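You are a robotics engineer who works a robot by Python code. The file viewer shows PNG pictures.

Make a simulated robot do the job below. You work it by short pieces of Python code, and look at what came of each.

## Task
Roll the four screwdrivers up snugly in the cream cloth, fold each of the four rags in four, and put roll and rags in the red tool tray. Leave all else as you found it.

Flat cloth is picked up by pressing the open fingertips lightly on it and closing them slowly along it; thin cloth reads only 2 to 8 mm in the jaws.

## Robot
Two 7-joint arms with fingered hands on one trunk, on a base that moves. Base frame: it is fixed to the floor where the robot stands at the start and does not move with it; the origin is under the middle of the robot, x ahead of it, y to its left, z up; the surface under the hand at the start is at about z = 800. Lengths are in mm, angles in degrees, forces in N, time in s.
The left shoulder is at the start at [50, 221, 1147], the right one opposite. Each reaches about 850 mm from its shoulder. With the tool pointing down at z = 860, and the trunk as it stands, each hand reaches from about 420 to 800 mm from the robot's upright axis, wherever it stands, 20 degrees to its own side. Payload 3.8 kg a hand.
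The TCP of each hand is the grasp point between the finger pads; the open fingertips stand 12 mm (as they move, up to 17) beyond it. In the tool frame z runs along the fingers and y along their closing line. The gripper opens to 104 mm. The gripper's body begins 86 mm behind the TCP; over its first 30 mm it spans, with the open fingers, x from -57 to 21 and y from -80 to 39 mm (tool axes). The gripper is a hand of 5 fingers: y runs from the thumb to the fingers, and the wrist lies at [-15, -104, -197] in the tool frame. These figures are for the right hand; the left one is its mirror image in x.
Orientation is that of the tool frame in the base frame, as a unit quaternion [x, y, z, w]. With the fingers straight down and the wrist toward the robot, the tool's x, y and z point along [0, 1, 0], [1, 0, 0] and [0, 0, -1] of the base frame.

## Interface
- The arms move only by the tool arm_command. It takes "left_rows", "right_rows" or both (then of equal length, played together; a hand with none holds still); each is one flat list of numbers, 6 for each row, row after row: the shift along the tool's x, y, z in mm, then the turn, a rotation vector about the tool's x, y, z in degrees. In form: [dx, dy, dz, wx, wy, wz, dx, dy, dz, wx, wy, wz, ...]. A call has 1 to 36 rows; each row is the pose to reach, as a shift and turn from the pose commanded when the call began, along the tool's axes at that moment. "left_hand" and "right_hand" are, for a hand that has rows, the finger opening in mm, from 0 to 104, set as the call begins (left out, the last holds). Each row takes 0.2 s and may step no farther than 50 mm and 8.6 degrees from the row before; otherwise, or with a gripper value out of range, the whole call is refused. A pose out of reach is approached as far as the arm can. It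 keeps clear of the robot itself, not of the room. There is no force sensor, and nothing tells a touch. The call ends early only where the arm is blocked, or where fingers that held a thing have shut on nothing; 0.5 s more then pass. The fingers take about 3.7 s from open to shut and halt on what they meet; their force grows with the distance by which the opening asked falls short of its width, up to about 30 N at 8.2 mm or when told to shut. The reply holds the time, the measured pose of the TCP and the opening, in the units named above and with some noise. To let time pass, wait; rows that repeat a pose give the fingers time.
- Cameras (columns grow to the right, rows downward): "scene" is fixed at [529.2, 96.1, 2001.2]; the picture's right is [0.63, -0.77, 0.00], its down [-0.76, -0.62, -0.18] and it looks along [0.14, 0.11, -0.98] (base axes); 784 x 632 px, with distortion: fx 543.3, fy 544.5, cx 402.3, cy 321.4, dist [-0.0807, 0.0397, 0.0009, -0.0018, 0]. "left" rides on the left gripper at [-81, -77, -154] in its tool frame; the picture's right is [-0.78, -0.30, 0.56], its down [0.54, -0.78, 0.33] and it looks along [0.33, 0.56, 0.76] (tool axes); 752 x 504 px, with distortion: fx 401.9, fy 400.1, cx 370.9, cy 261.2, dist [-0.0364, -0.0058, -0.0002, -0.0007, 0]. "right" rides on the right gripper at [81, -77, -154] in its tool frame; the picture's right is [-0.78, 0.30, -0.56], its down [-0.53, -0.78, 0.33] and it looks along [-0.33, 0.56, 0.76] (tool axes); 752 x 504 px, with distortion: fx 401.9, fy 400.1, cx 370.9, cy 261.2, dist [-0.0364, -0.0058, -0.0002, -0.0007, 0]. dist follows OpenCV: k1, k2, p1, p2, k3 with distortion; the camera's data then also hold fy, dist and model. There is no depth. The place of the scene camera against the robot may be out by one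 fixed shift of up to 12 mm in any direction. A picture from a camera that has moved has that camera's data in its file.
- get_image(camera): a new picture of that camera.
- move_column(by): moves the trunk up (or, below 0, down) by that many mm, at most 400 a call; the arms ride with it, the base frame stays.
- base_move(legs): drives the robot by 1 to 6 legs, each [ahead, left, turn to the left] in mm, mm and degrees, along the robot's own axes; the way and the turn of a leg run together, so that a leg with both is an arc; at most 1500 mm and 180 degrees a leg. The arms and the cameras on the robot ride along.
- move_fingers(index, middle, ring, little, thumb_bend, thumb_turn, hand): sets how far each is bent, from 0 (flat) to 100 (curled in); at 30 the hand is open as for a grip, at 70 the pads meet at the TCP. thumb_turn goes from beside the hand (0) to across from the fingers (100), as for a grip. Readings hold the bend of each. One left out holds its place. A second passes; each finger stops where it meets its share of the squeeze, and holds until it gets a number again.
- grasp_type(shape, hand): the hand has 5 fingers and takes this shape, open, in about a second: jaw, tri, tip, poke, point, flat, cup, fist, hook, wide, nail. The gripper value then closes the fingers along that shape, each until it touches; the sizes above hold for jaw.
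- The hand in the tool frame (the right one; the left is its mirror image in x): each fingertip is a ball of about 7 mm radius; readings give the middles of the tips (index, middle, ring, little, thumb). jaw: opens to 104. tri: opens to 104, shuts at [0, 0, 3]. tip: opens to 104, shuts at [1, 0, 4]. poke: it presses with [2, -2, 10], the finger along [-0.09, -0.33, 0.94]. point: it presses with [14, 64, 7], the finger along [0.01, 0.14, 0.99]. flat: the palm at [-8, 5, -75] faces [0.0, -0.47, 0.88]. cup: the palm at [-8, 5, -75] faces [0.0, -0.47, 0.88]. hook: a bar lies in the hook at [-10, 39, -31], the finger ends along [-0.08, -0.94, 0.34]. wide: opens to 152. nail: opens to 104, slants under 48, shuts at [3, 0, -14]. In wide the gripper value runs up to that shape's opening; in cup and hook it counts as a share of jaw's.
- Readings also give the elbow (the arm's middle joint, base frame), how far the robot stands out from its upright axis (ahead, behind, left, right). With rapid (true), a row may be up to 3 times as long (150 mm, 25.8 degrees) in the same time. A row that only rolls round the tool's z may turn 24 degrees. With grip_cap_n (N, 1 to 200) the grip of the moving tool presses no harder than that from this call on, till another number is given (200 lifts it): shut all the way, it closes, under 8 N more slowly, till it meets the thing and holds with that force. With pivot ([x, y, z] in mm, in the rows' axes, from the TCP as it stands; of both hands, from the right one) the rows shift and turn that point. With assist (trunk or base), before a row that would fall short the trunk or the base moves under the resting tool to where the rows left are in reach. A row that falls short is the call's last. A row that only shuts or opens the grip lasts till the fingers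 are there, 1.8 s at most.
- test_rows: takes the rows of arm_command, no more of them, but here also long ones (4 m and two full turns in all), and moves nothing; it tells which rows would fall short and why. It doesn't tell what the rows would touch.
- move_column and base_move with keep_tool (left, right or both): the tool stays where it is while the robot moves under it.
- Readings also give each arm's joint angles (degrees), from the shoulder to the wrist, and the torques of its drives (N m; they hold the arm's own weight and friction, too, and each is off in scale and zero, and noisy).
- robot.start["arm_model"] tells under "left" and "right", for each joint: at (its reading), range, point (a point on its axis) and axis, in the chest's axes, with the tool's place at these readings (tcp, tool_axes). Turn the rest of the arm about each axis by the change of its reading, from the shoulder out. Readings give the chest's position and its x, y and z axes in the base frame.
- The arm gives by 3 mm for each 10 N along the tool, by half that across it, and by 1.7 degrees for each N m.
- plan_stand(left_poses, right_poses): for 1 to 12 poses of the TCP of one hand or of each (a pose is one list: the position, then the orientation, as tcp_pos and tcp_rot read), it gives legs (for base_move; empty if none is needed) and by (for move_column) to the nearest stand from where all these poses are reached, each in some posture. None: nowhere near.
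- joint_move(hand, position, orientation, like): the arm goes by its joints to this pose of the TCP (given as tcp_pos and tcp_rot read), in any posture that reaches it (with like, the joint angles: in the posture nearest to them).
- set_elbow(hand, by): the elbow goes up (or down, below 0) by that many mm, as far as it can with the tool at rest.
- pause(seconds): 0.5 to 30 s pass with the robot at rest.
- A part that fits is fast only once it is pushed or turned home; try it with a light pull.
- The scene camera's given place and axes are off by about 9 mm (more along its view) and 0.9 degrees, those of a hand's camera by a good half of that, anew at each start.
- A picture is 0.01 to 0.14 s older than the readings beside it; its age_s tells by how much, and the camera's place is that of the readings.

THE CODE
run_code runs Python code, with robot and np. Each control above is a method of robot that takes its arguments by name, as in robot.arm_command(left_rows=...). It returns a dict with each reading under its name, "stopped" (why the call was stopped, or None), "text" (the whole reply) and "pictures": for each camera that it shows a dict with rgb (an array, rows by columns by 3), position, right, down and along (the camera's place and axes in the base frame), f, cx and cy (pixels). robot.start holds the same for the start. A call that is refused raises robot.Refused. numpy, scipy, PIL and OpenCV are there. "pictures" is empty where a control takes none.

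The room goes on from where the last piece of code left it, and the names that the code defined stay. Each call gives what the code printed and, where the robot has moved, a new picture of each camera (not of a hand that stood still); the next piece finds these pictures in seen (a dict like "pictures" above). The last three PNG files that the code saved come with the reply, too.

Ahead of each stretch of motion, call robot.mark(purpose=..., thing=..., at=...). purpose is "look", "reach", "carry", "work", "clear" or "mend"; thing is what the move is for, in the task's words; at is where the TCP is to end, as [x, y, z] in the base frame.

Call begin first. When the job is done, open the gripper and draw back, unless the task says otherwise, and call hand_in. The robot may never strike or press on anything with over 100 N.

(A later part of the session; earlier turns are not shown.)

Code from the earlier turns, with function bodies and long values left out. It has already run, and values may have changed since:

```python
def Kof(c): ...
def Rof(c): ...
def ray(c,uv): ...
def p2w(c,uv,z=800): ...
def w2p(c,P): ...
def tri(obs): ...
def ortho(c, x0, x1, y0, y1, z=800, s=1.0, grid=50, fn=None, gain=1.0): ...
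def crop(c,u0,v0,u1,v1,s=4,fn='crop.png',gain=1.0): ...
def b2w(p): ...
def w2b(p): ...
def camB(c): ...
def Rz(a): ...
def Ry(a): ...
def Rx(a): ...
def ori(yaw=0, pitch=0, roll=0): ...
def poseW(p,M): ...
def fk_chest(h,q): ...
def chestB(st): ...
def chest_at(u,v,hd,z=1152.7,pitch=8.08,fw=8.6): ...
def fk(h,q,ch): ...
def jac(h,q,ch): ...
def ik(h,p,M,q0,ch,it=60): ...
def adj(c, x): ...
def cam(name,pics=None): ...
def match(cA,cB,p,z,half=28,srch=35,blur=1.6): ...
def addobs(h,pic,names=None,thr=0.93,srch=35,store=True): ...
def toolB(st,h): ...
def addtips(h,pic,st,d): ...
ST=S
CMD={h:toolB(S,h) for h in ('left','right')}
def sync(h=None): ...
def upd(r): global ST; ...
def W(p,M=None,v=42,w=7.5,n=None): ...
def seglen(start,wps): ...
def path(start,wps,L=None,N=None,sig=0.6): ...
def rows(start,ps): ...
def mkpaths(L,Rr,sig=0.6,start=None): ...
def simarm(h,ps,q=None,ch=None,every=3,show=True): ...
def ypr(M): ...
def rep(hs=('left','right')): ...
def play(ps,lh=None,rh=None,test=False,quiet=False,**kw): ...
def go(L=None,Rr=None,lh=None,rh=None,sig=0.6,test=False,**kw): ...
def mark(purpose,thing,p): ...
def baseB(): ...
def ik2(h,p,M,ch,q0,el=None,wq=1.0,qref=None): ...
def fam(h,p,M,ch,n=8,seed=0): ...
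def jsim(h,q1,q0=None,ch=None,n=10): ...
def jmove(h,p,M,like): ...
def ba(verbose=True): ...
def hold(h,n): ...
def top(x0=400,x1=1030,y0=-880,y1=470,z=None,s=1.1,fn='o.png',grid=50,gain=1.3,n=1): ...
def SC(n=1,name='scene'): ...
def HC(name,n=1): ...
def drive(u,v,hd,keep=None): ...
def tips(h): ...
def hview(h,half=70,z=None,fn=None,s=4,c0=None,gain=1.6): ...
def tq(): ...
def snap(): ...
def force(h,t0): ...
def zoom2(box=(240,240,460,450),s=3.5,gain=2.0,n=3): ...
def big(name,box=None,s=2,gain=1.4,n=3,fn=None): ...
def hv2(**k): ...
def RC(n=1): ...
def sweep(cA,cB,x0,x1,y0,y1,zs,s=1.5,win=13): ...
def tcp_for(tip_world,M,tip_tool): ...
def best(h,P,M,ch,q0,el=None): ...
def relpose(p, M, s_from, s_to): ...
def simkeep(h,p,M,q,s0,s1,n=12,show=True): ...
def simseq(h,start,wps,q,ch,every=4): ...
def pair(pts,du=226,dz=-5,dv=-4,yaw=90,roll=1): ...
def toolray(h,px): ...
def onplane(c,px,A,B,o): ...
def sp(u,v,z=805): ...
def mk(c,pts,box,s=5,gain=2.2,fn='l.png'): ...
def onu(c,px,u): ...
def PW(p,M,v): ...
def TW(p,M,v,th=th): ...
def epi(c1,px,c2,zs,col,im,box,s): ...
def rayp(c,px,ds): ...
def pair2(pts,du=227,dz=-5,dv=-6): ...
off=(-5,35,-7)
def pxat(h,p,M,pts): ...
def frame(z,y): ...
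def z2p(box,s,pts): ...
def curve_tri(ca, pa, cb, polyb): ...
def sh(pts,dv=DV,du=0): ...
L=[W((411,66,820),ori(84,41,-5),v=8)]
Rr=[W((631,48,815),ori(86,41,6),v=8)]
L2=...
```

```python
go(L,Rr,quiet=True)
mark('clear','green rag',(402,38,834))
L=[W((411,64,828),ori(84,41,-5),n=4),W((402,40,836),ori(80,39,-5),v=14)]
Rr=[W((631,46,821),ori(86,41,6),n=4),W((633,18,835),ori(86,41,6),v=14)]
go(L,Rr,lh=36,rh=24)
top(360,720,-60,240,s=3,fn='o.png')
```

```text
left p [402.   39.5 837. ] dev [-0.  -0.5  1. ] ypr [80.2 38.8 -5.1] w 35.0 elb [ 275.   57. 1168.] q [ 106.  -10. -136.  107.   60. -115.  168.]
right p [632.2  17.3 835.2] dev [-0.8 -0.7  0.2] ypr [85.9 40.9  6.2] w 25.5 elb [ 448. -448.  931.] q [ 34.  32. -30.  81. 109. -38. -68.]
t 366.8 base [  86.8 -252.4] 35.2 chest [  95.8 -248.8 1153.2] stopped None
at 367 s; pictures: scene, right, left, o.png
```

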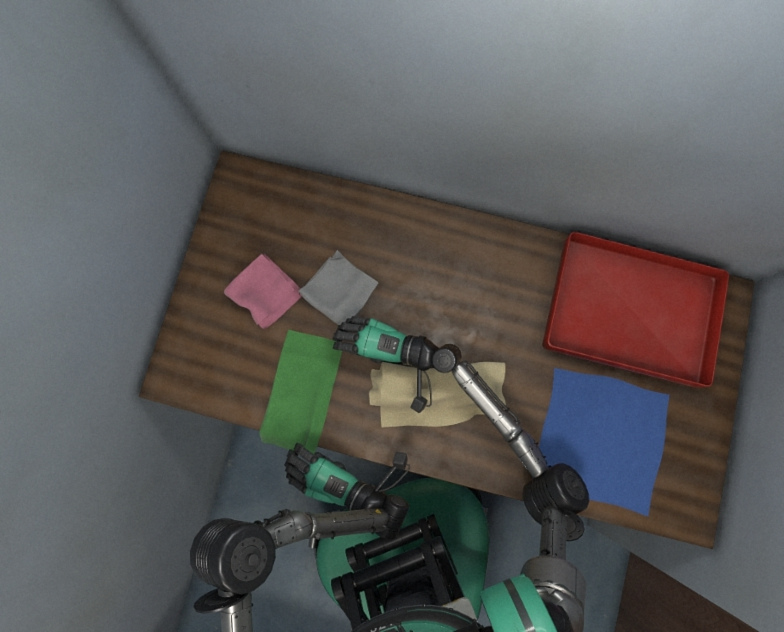

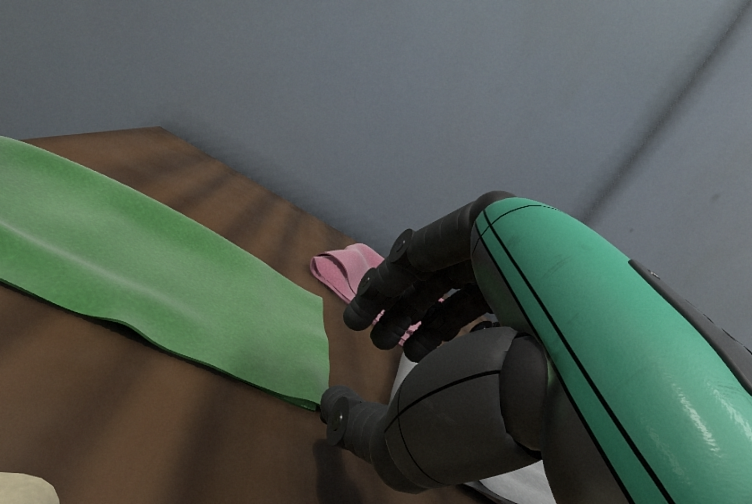

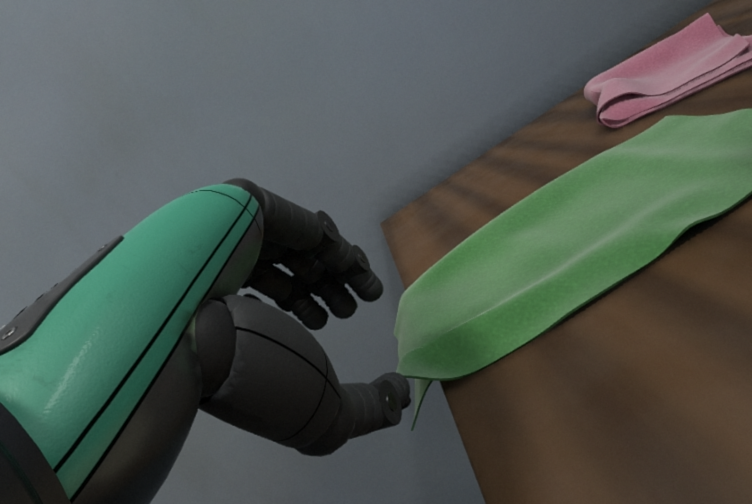

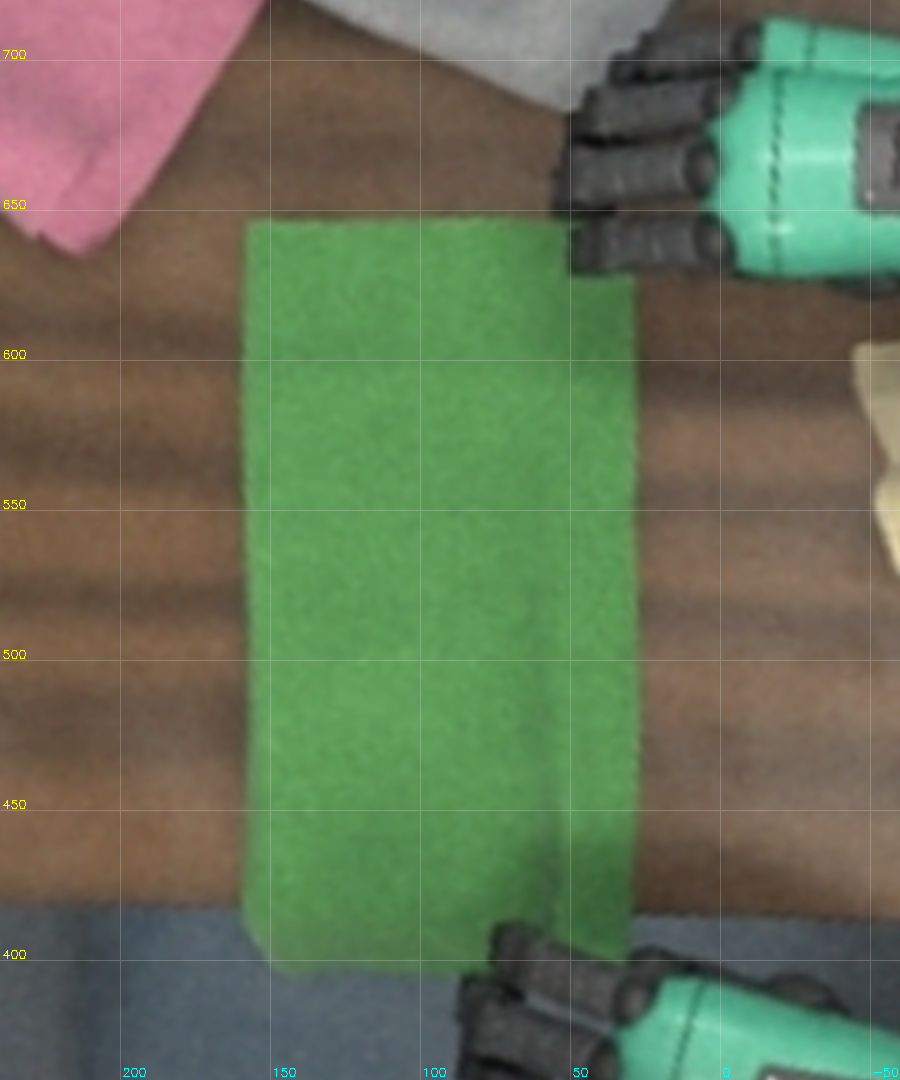

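```python
L=[W((380,30,838),ori(66,38,-4),v=18),W((366,55,828),ori(35,40,-2),v=22),W((368,90,808),ori(6,42,0),v=22),W((396,97,801),ori(2,42,0),v=14)]
Rr=[W((628,-25,885),ori(84,40,4),v=25),W((560,-200,1000),ori(62,35,0),v=30)]
go(L,Rr,test=True)
cs=HC('scene',1)
for z in (0,400,700,800,900): print(z,p2w(cs,np.array([[630,548],[620,632],[750,632],[715,547]],float),z).round().tolist())
```

```text
left 0 [395.3  37.  836.6] q [ 107.  -10. -137.  111.   57. -114.  169.] err 0.0 0.0 elb [ 274.   58. 1173.] wr [ 315. -153.  924.]
left 3 [374.4  40.  834. ] q [ 109.    1. -142.  128.   31. -112.  161.] err 4.2 2.3 elb [ 249.  110. 1178.] wr [ 239. -108.  931.]
left 4 [371.   46.1 831.6] q [ 101.   16. -142.  131.    6. -112.  146.] err 3.9 2.1 elb [ 200.  170. 1140.] wr [213. -77. 923.]
left 6 [366.5  60.  825.1] q [  92.   38. -141.  134.  -28.  -97.  127.] err 0.1 0.0 elb [ 100.  227. 1100.] wr [178. -29. 907.]
left 9 [369.3  86.5 809.8] q [  93.   59. -142.  128.  -55.  -60.  129.] err 0.1 0.0 elb [  -6.  246. 1110.] wr [160.  69. 887.]
left 12 [396.  97. 801.] q [  95.   57. -142.  121.  -61.  -51.  137.] err 0.1 0.0 elb [   8.  246. 1115.] wr [186. 105. 878.]
right 0 [632.1  10.3 843.9] q [ 33.  35. -30.  84. 108. -37. -66.] err 0.0 0.0 elb [ 449. -459.  934.] wr [ 651. -198.  923.]
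right 3 [624.8 -32.1 888.9] q [ 29.  47. -29. 100. 104. -30. -51.] err 0.0 0.0 elb [ 453. -519.  962.] wr [ 628. -239.  973.]
right 6 [602.4 -90.9 928.3] q [ 21.  69. -28. 120.  88. -14. -21.] err 0.1 0.0 elb [ 451. -598. 1041.] wr [ 576. -294. 1019.]
right 9 [ 579.3 -150.4  967.4] q [-42.  80.  35. 136.  46. -12.  31.] err 0.0 0.0 elb [ 413. -651. 1107.] wr [ 523. -344. 1064.]
right 11 [ 564.4 -188.7  992.6] q [-40.  65.  41. 141.  71. -25.   3.] err 10.7 3.0 elb [ 359. -667. 1060.] wr [ 511. -377. 1091.]
right 12 [ 560. -200. 1000.] q [-19.  47.  31. 141.  74. -45. -10.] err 16.5 4.8 elb [ 329. -627.  968.] wr [ 514. -388. 1099.]
13 rows: right hand would fall short: row 12, 13 (row 12: joint 4 at its end (1 is at the shoulder); short by 8.0 mm and 1.0 degrees; the last pose is in reach with the trunk moved by 50.0 mm; with assist the robot looks for a place from which the rows are in reach)
left fingertips at the last pose, as now bent (base frame): [[339.0, 261.0, 816.0], [331.0, 276.0, 816.0], [323.0, 289.0, 818.0], [309.0, 299.0, 829.0], [302.0, 248.0, 782.0]]
right fingertips at the last pose, as now bent (base frame): [[588.0, 75.0, 1009.0], [603.0, 74.0, 1008.0], [620.0, 71.0, 1011.0], [634.0, 66.0, 1023.0], [591.0, 42.0, 986.0]]
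0 [[256.0, -1028.0, -0.0], [-28.0, -1044.0, -0.0], [72.0, -1496.0, 0.0], [326.0, -1331.0, 0.0]]
400 [[309.0, -849.0, 400.0], [82.0, -862.0, 400.0], [161.0, -1224.0, 400.0], [364.0, -1091.0, 400.0]]
700 [[348.0, -715.0, 700.0], [164.0, -726.0, 700.0], [229.0, -1019.0, 700.0], [393.0, -912.0, 700.0]]
800 [[361.0, -671.0, 800.0], [191.0, -681.0, 800.0], [251.0, -951.0, 800.0], [403.0, -852.0, 800.0]]
900 [[374.0, -626.0, 900.0], [219.0, -635.0, 900.0], [273.0, -883.0, 900.0], [413.0, -792.0, 900.0]]
at 367 s; pictures: scene
```

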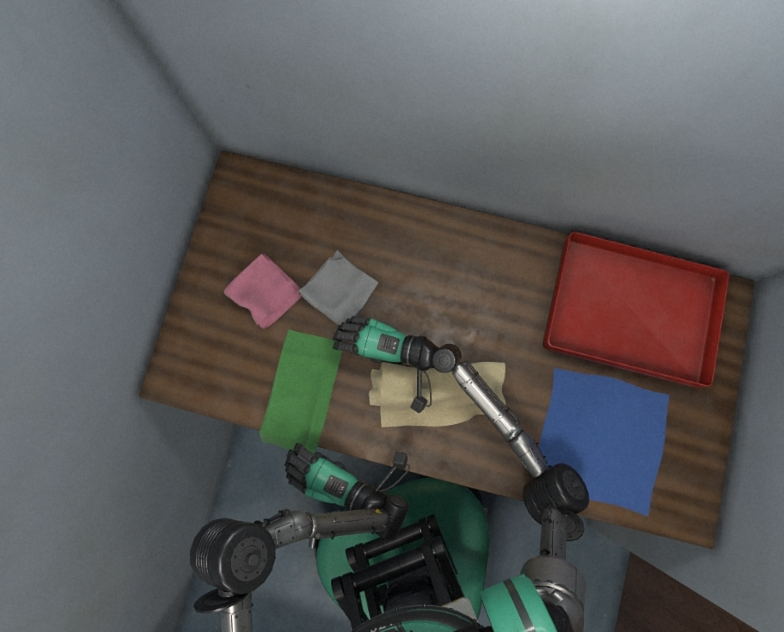

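```python
Rr=[W((634,-22,880),ori(84,40,4),v=25),W((660,-110,985),ori(58,36,0),v=30)]
ps=mkpaths(L,Rr)
txt=robot.test_rows(**{h+'_rows':rows(CMD[h],ps[h]) for h in ps})['text']; print(txt[:200])
if 'every row' in txt:
    mark('reach','green rag near end',(396,97,801))
    go(L,Rr)
    top(340,720,-60,240,s=3,fn='o.png')
    big('left',s=1.5,gain=1.8,fn='l.png')
```

```text
every row is in reach
left fingertips at the last pose, as now bent (base frame): [[339.0, 261.0, 816.0], [331.0, 276.0, 816.0], [323.0, 289.0, 818.0], [309.0, 299.0, 829.0], [302.0, 248.0, 782.0]]
ri
left p [396.4  96.5 802.5] dev [ 0.4 -0.5  1.5] ypr [ 1.8 42.1  0.1] w 35.0 elb [   3.  246. 1114.] q [  94.   58. -140.  121.  -62.  -51.  137.]
right p [ 659.7 -110.7  985.3] dev [-0.3 -0.7  0.3] ypr [58.  36.1  0. ] w 25.5 elb [ 443. -586. 1013.] q [ 17.  62. -12. 125.  41. -34.  25.]
t 369.9 base [  86.8 -252.4] 35.2 chest [  95.4 -249.  1154.3] stopped None
at 370 s; pictures: scene, right, left, o.png, l.png
```

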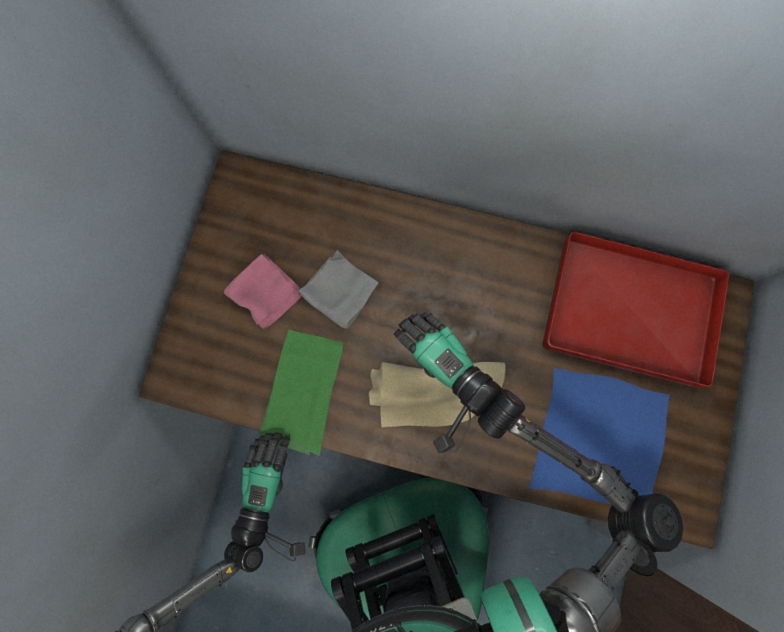

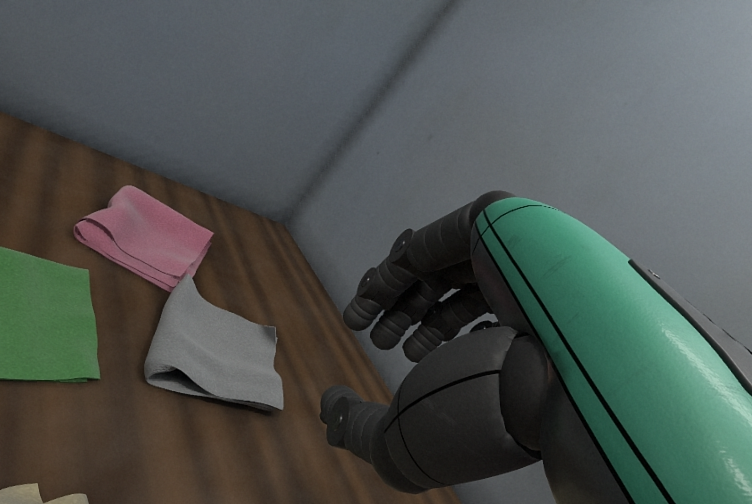

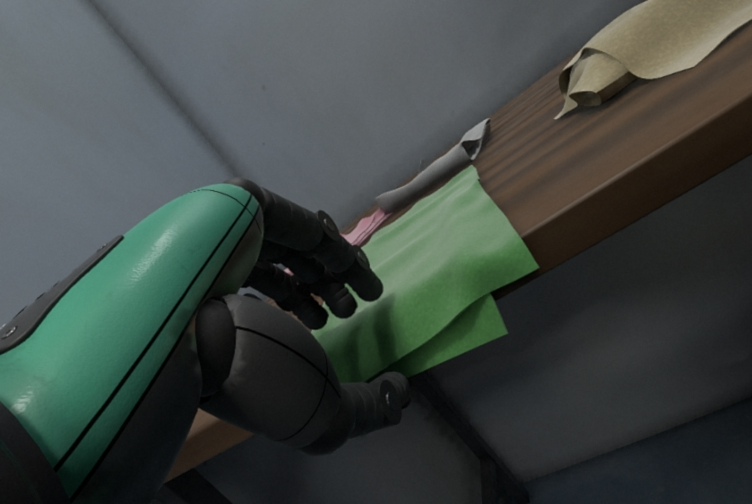

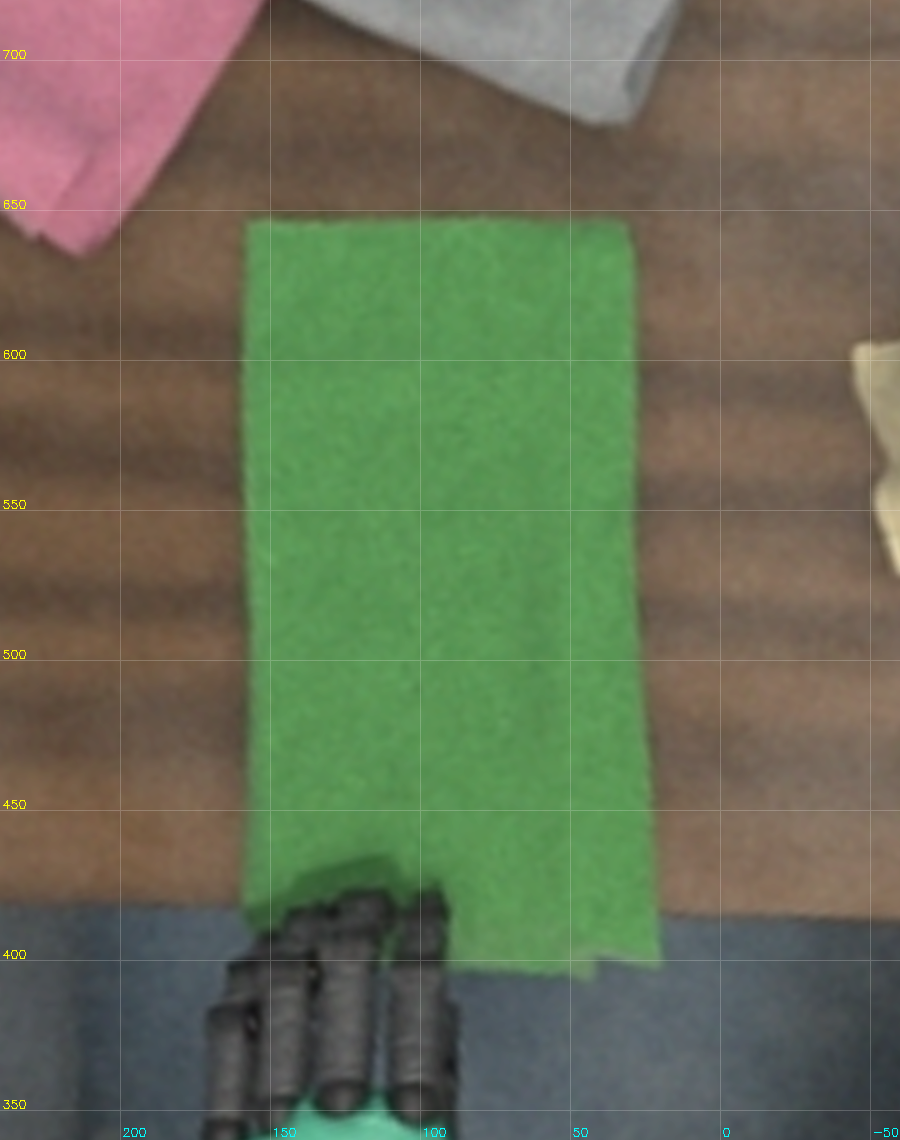

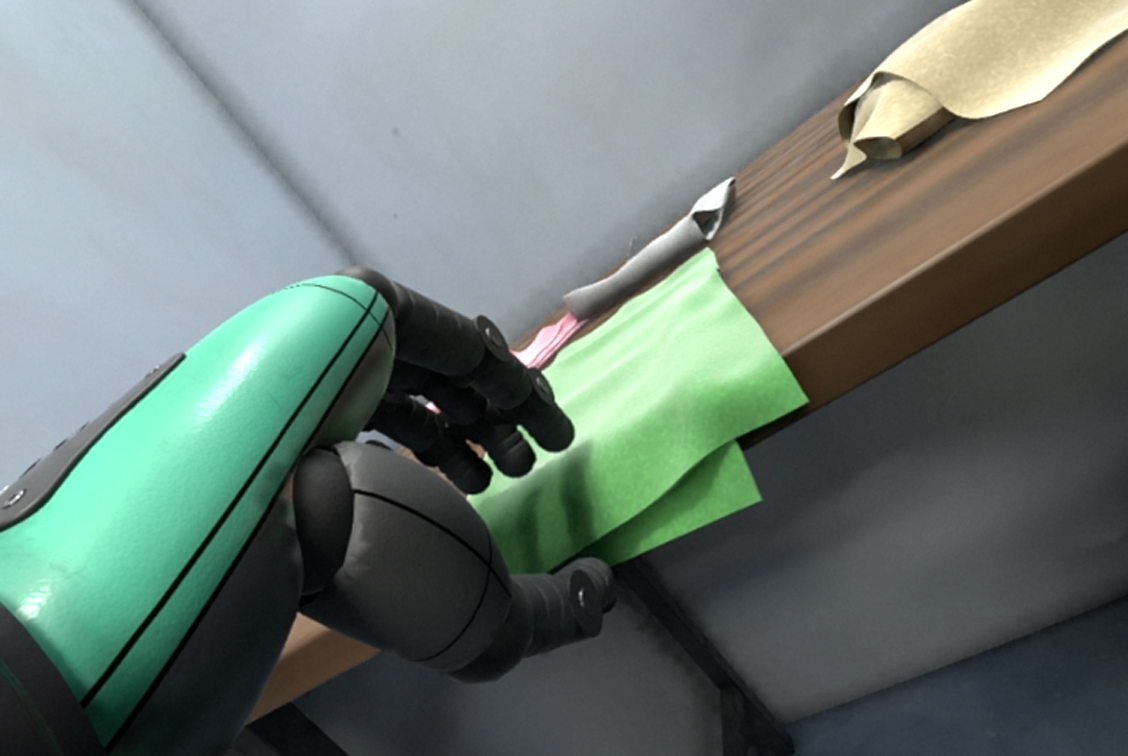

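```python
cl=HC('left',2); cs=HC('scene',2)
A,e=tri([(cl,np.array([507.5,333.5])),(cs,w2p(cs,np.array([[394,42,800.5]]))[0])]); print('low corner',A,e)
B,e=tri([(cl,np.array([538,268])),(cs,w2p(cs,np.array([[397.5,19.5,800.5]]))[0])]); print('top corner',B,e)
for px in [(470,350),(440,363),(412,376),(390,372),(372,381)]: print(px,onu(cl,px,397))
print(tips('left'))
mk(cl,[],(280,240,560,440),s=4,gain=2.0,fn='l.png');
```

```text
low corner [391.3  45.3 774. ] [array([-1.5,  0.7]), array([0.3, 0. ])]
top corner [396.5  20.4 790.6] [array([-1. ,  0.4]), array([0.2, 0. ])]
(470, 350) [397.   64.  771.8]
(440, 363) [397.   79.3 773. ]
(412, 376) [397.   94.8 773.7]
(390, 372) [397.  102.5 781. ]
(372, 381) [397.  113.4 781.3]
[[418.   90.4 815.7]
 [416.4 108.3 816.8]
 [415.7 123.6 818.7]
 [406.5 138.9 829.4]
 [379.4  95.4 782.5]]
at 370 s; pictures: l.png
```

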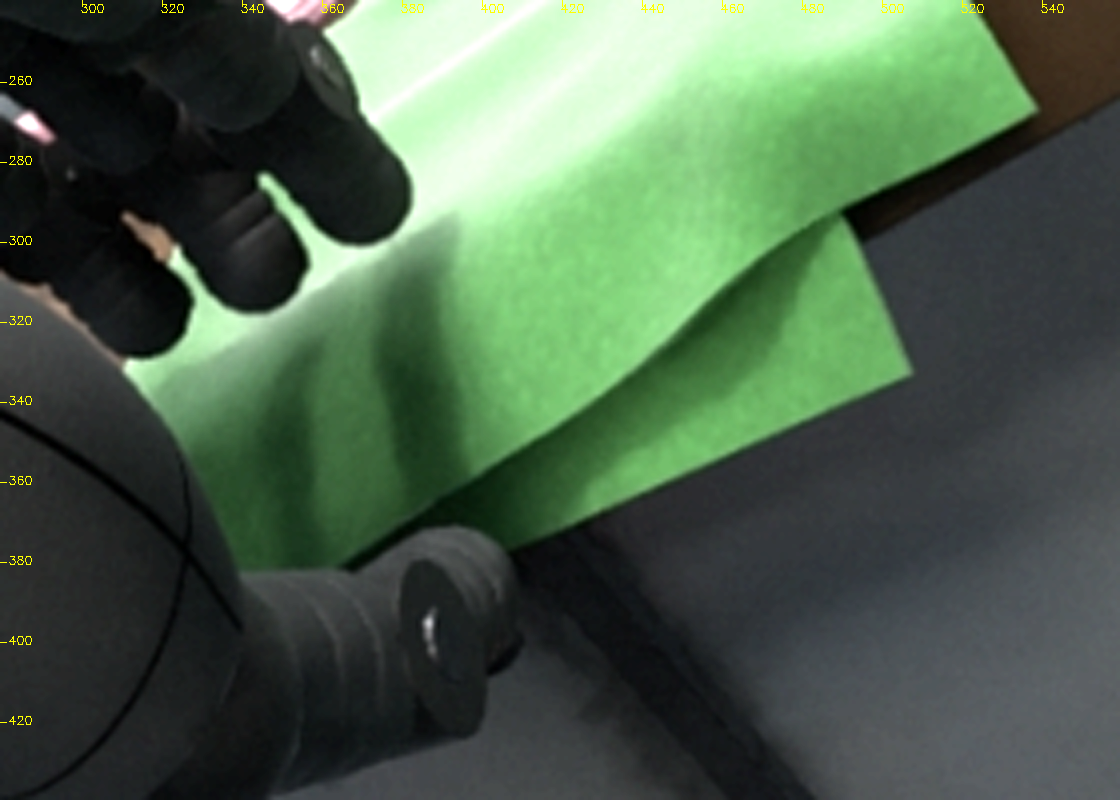

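```python
Mq=ori(2,62,0)
L=[W((390,96,793),ori(2,58,0),n=3),W((402,96,792),Mq,n=2),W((417,96,793),Mq,n=2)]
go(L,test=True)
print(off)
```

```text
left 0 [394.9  96.8 799.5] q [  91.   57. -140.  119.  -66.  -54.  140.] err 0.0 0.0 elb [   6.  245. 1106.] wr [181. 104. 865.]
left 3 [393.5  96.  792.9] q [  81.   52. -138.  109.  -80.  -71.  148.] err 0.0 0.0 elb [  24.  236. 1069.] wr [170. 103. 806.]
left 6 [412.7  96.  792.7] q [  78.   48. -136.  104.  -80.  -73.  150.] err 0.1 0.0 elb [  42.  231. 1058.] wr [189. 103. 793.]
left 7 [417.  96. 793.] q [  79.   47. -136.  104.  -80.  -73.  150.] err 0.0 0.0 elb [  44.  230. 1058.] wr [193. 103. 793.]
8 rows: every row is in reach
left fingertips at the last pose, as now bent (base frame): [[353.0, 266.0, 814.0], [345.0, 281.0, 814.0], [336.0, 294.0, 816.0], [319.0, 303.0, 823.0], [328.0, 260.0, 769.0]]
(-5, 35, -7)
at 370 s; pictures: scene
```

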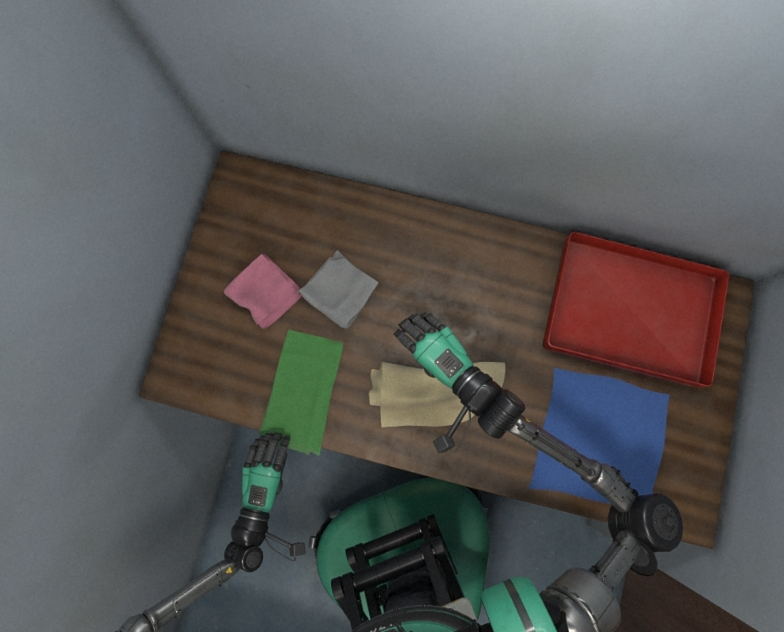

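```python
mark('reach','green rag near end',(417,96,793))
go(L,lh=52)
cl=HC('left',2); mk(cl,[],(280,220,560,440),s=4,gain=2.0,fn='l.png'); print(tips('left'))
```

```text
left p [417.3  95.2 793.8] dev [ 0.3 -0.8  0.8] ypr [ 2.1 61.9 -0.3] w 50.0 elb [  11.  227. 1039.] q [  69.   53. -123.  104.  -86.  -65.  148.]
t 371.8 base [  86.8 -252.4] 35.2 chest [  95.7 -248.7 1153.1] stopped None
[[437.1  90.  821. ]
 [435.6 106.6 820.9]
 [432.7 123.2 822.5]
 [422.8 137.9 830.9]
 [403.1  94.5 761.8]]
at 372 s; pictures: scene, left, l.png
```

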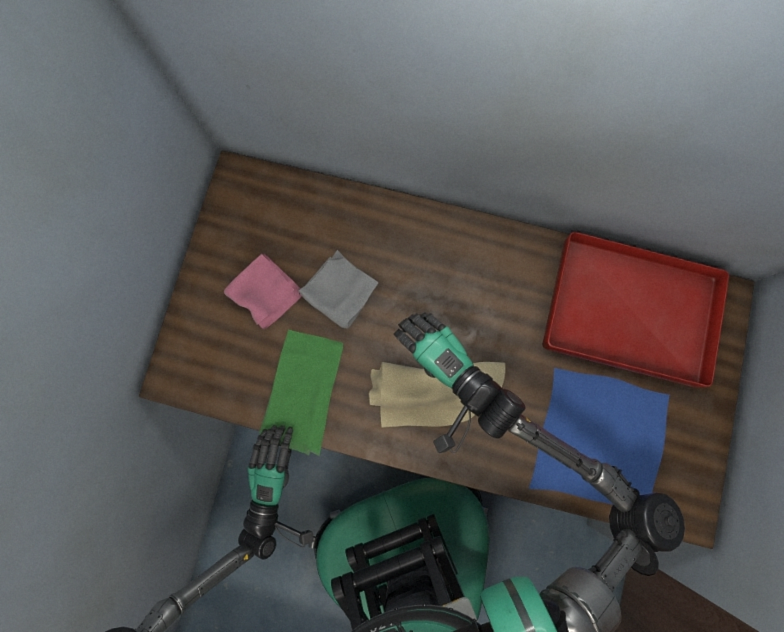

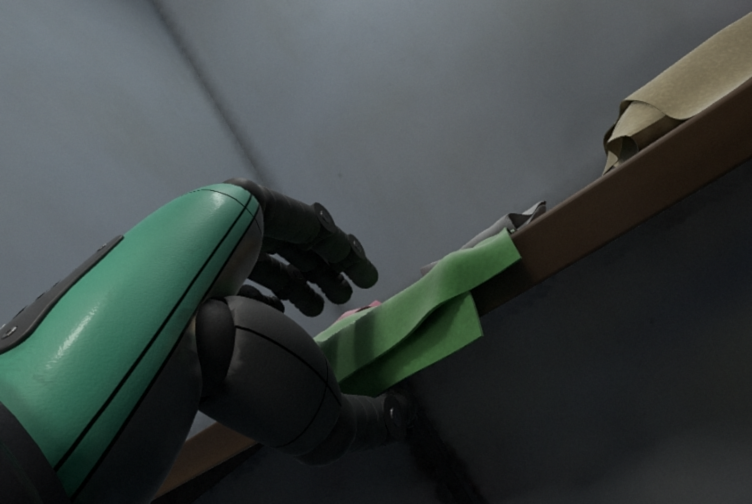

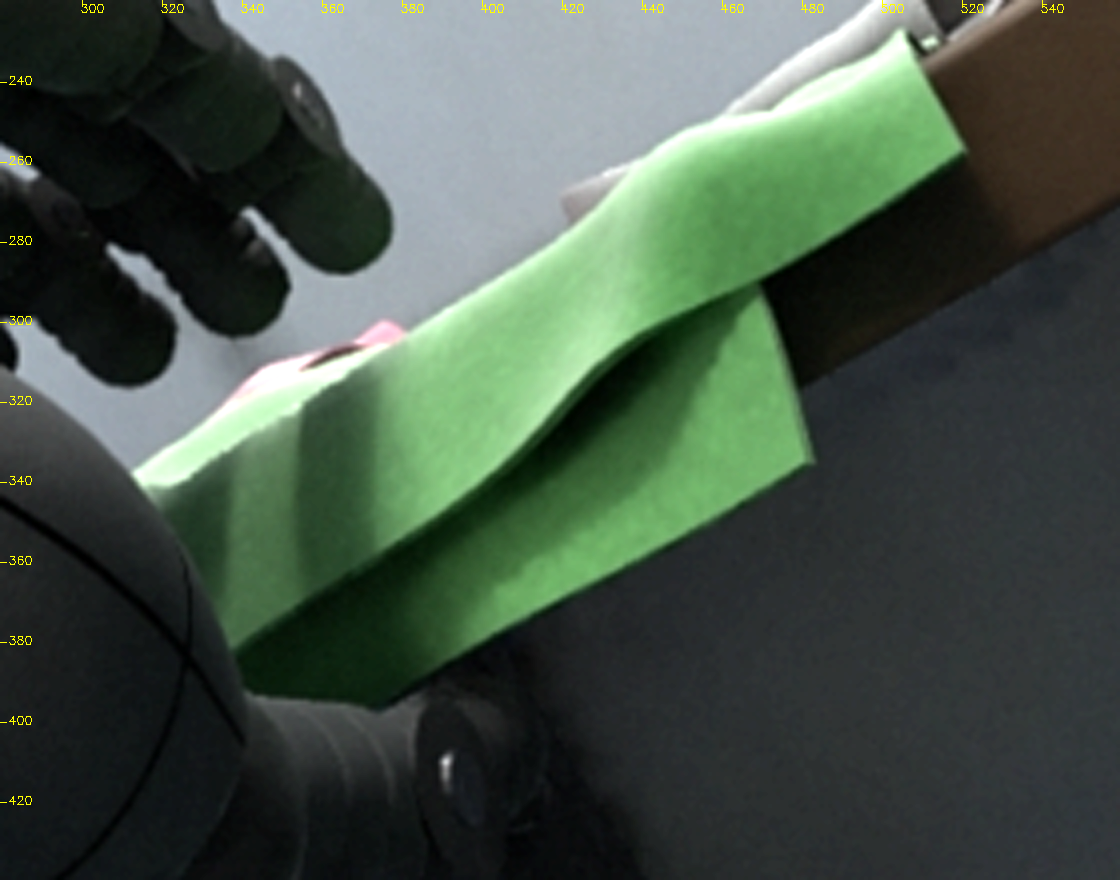

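```python
L=[W((421,96,794),Mq,n=1),W((418,96,801),Mq,n=2),W((415,96,808),Mq,n=2),W((412,96,812),ori(2,60,0),n=2),W((411,96,812),ori(2,56,0),n=3)]
go(L,lh=0,sig=0,grip_cap_n=25)
cl=HC('left',2); mk(cl,[],(280,220,560,440),s=4,gain=2.0,fn='l.png'); print(tips('left'))
top(340,720,-60,240,s=3,fn='o.png')
```

```text
left p [412.1  94.5 812.7] dev [ 1.1 -1.5  0.7] ypr [ 1.9 55.8 -0. ] w 0.0 elb [ -12.  235. 1061.] q [  73.   59. -122.  113.  -80.  -56.  143.]
t 374.3 base [  86.8 -252.4] 35.2 chest [  95.7 -248.7 1153.1] stopped None
[[417.7  88.5 813.5]
 [416.  105.6 811.9]
 [411.8 121.1 811.9]
 [401.9 138.  820.2]
 [411.2  95.9 803.6]]
at 374 s; pictures: scene, left, l.png, o.png
```

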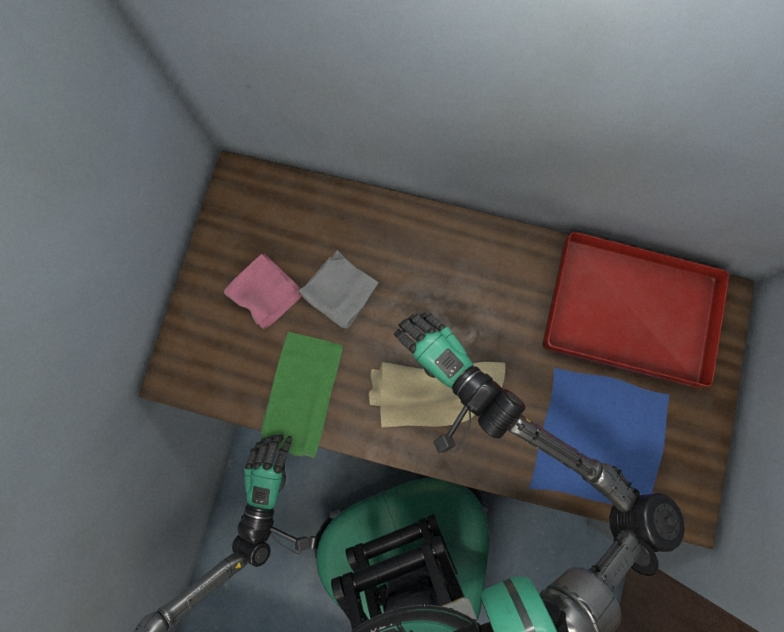

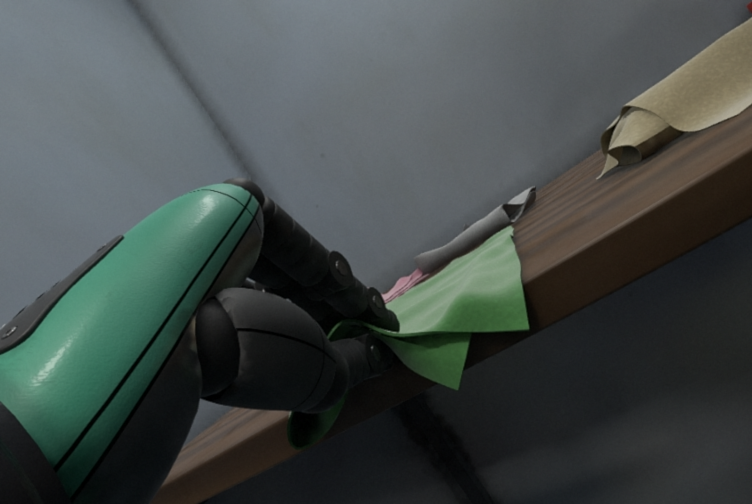

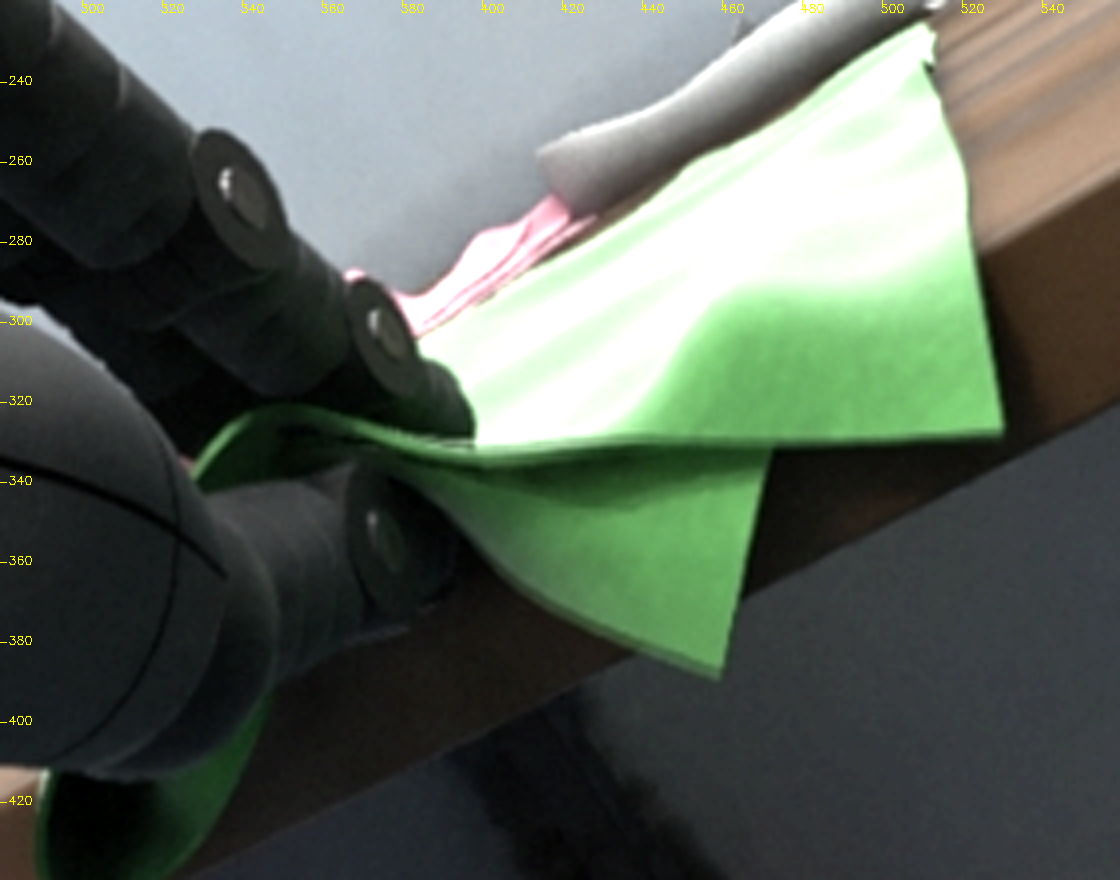

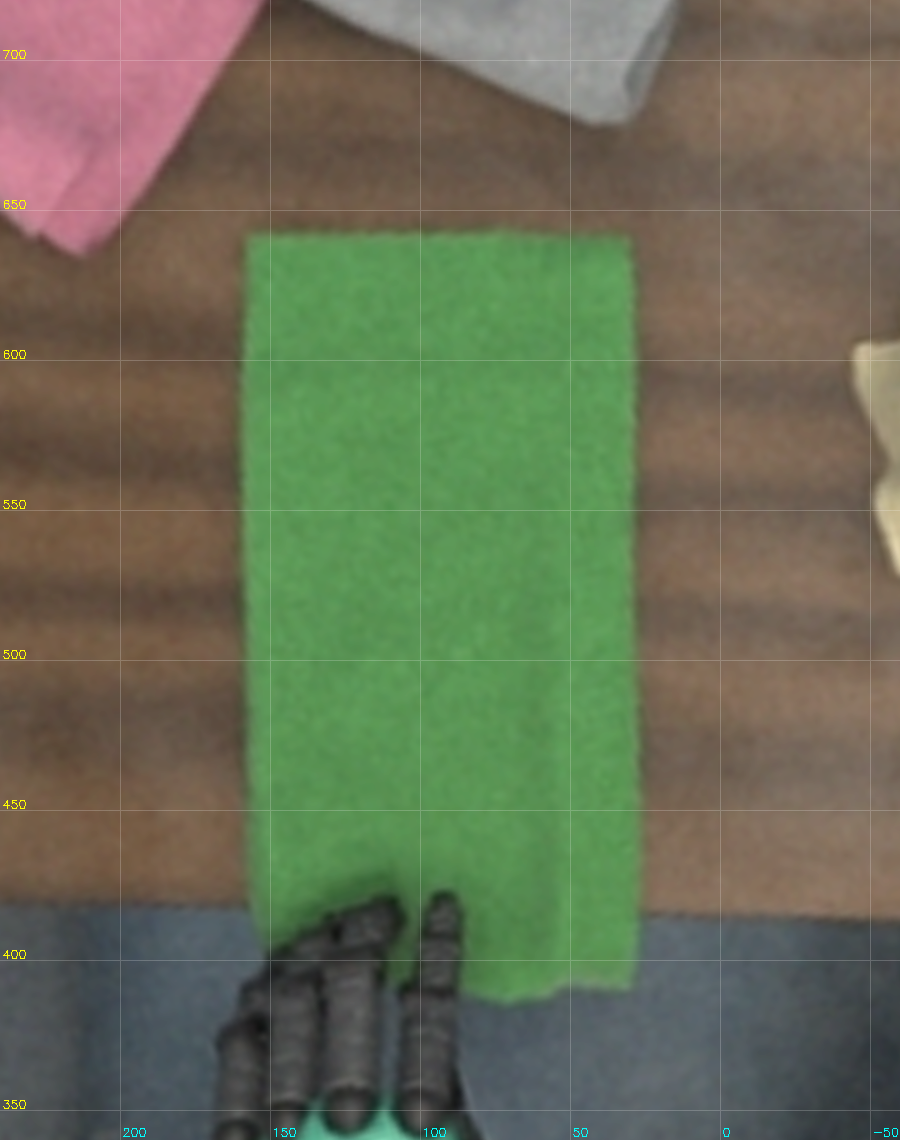

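```python
mark('work','green rag',(508,95,912))
L=[W((420,95,846),ori(2,42,0),v=16),W((458,95,894),ori(2,26,0),v=22),W((508,95,912),ori(2,10,0),v=22)]
go(L)
r=upd(robot.move_fingers(index=46,middle=46,ring=38,little=38,hand='left'))
print(np.array(ST['left_fingertips']))
top(340,720,-60,240,s=3,fn='o.png'); big('right',s=1.3,gain=1.8,fn='r.png'); big('left',s=1.3,gain=1.8,fn='l.png')
```

```text
left p [508.3  94.4 912.5] dev [ 0.3 -0.6  0.5] ypr [ 2.  10.1 -0.2] w 0.0 elb [ 100.  216. 1240.] q [ 123.   37. -130.  110.   52.  -28.   69.]
t 376.7 base [  86.8 -252.5] 35.2 chest [  94.7 -249.5 1155.7] stopped None
[[ -6.1  39.7   5.8]
 [ 10.8  33.8   4.7]
 [ 27.2  32.5   2.6]
 [ 44.5  42.1 -12.7]
 [ -3.4  26.1 -13.4]]
at 379 s; pictures: scene, left, o.png, r.png, l.png
```

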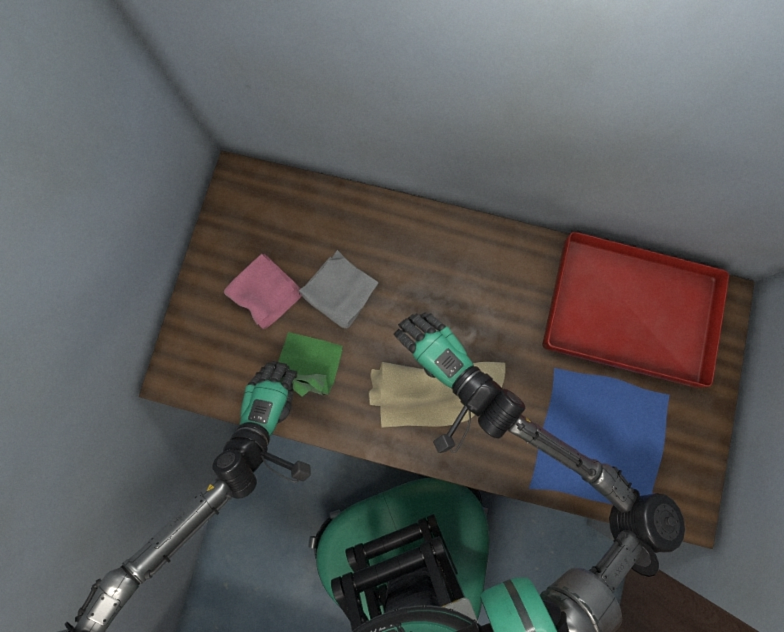

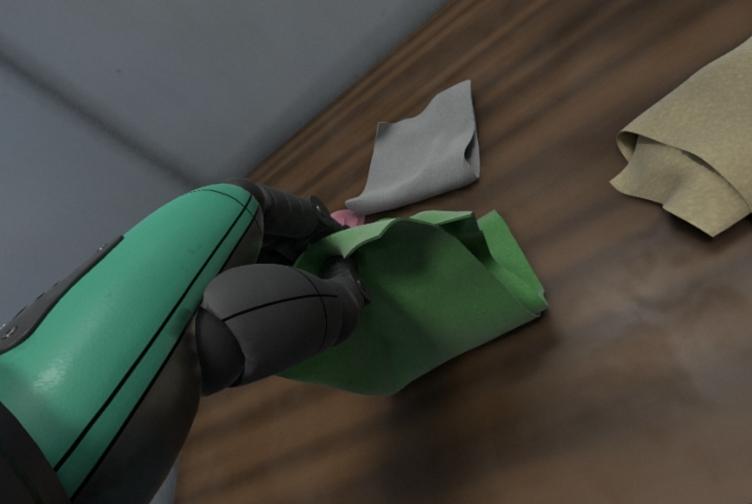

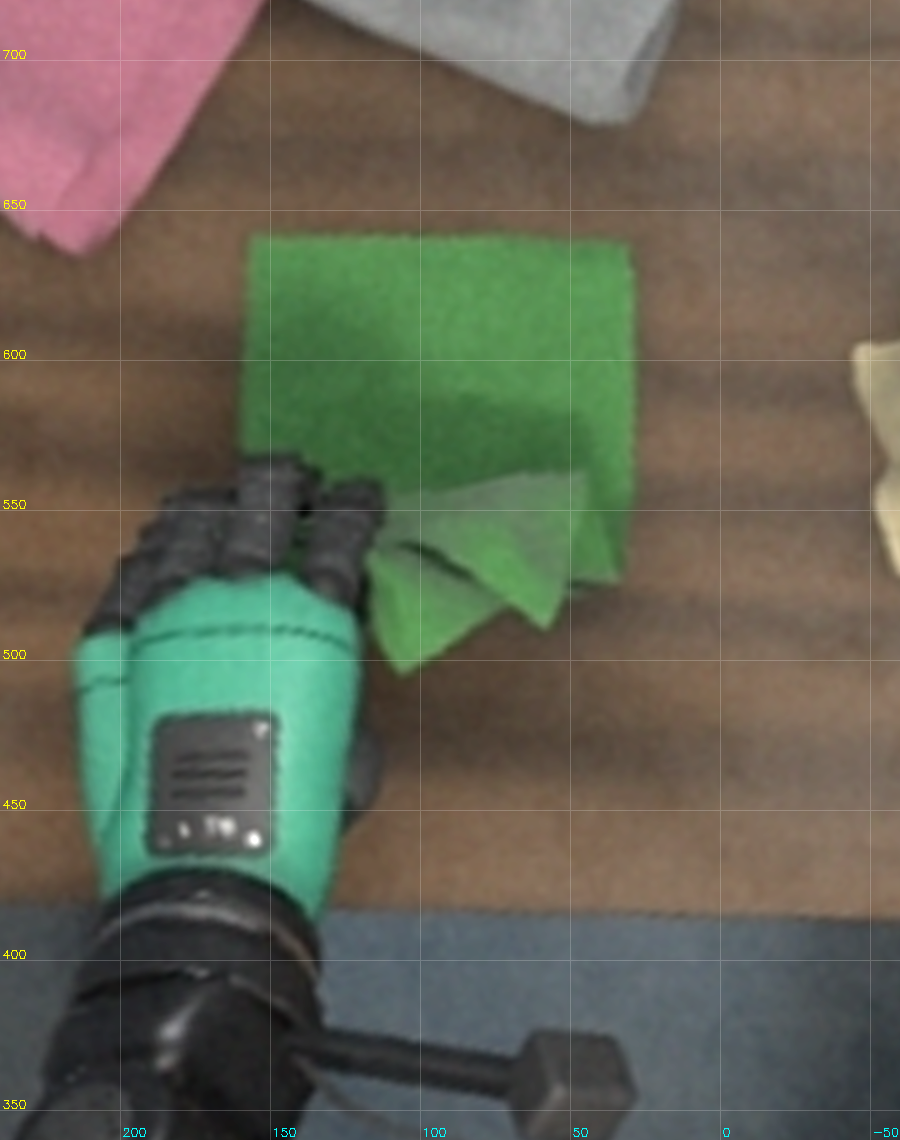

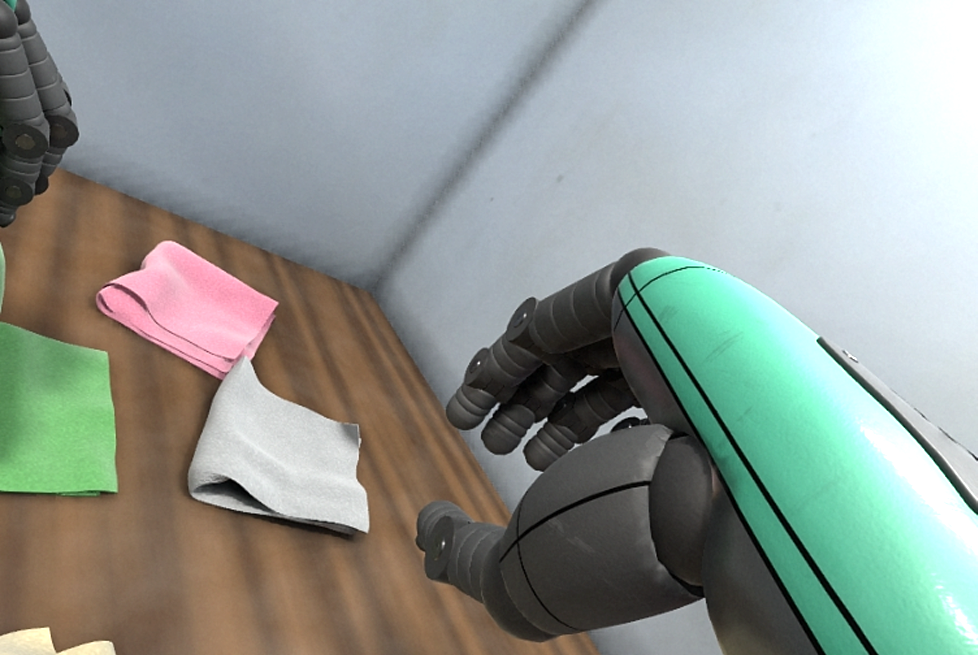

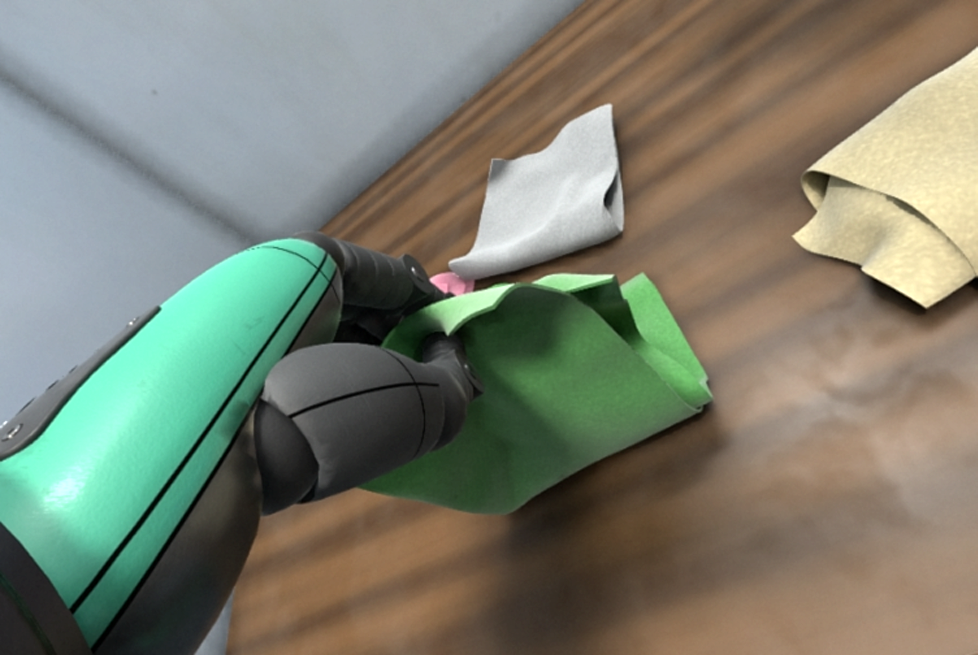

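```python
L=[PW((585,90,895),ori(2,-4,0),26),PW((612,90,866),ori(2,-16,0),20)]
go(L,test=True)
```

```text
left 0 [519.3  94.7 906.1] q [ 125.   31. -133.  105.   63.  -26.   63.] err 0.0 0.0 elb [ 123.  200. 1253.] wr [ 394.  105. 1091.]
left 3 [568.3  93.8 875.3] q [ 116.   12. -129.   73.  111.  -40.   21.] err 0.0 0.0 elb [ 209.  147. 1222.] wr [ 508.  107. 1090.]
left 4 [576.3  93.8 868.9] q [ 112.    9. -127.   65.  114.  -46.   16.] err 0.0 0.0 elb [ 224.  136. 1206.] wr [ 530.  107. 1087.]
5 rows: every row is in reach
left fingertips at the last pose, as now bent (base frame): [[517.0, 341.0, 855.0], [508.0, 356.0, 855.0], [511.0, 376.0, 856.0], [508.0, 392.0, 871.0], [512.0, 340.0, 876.0]]
at 379 s; pictures: scene
```

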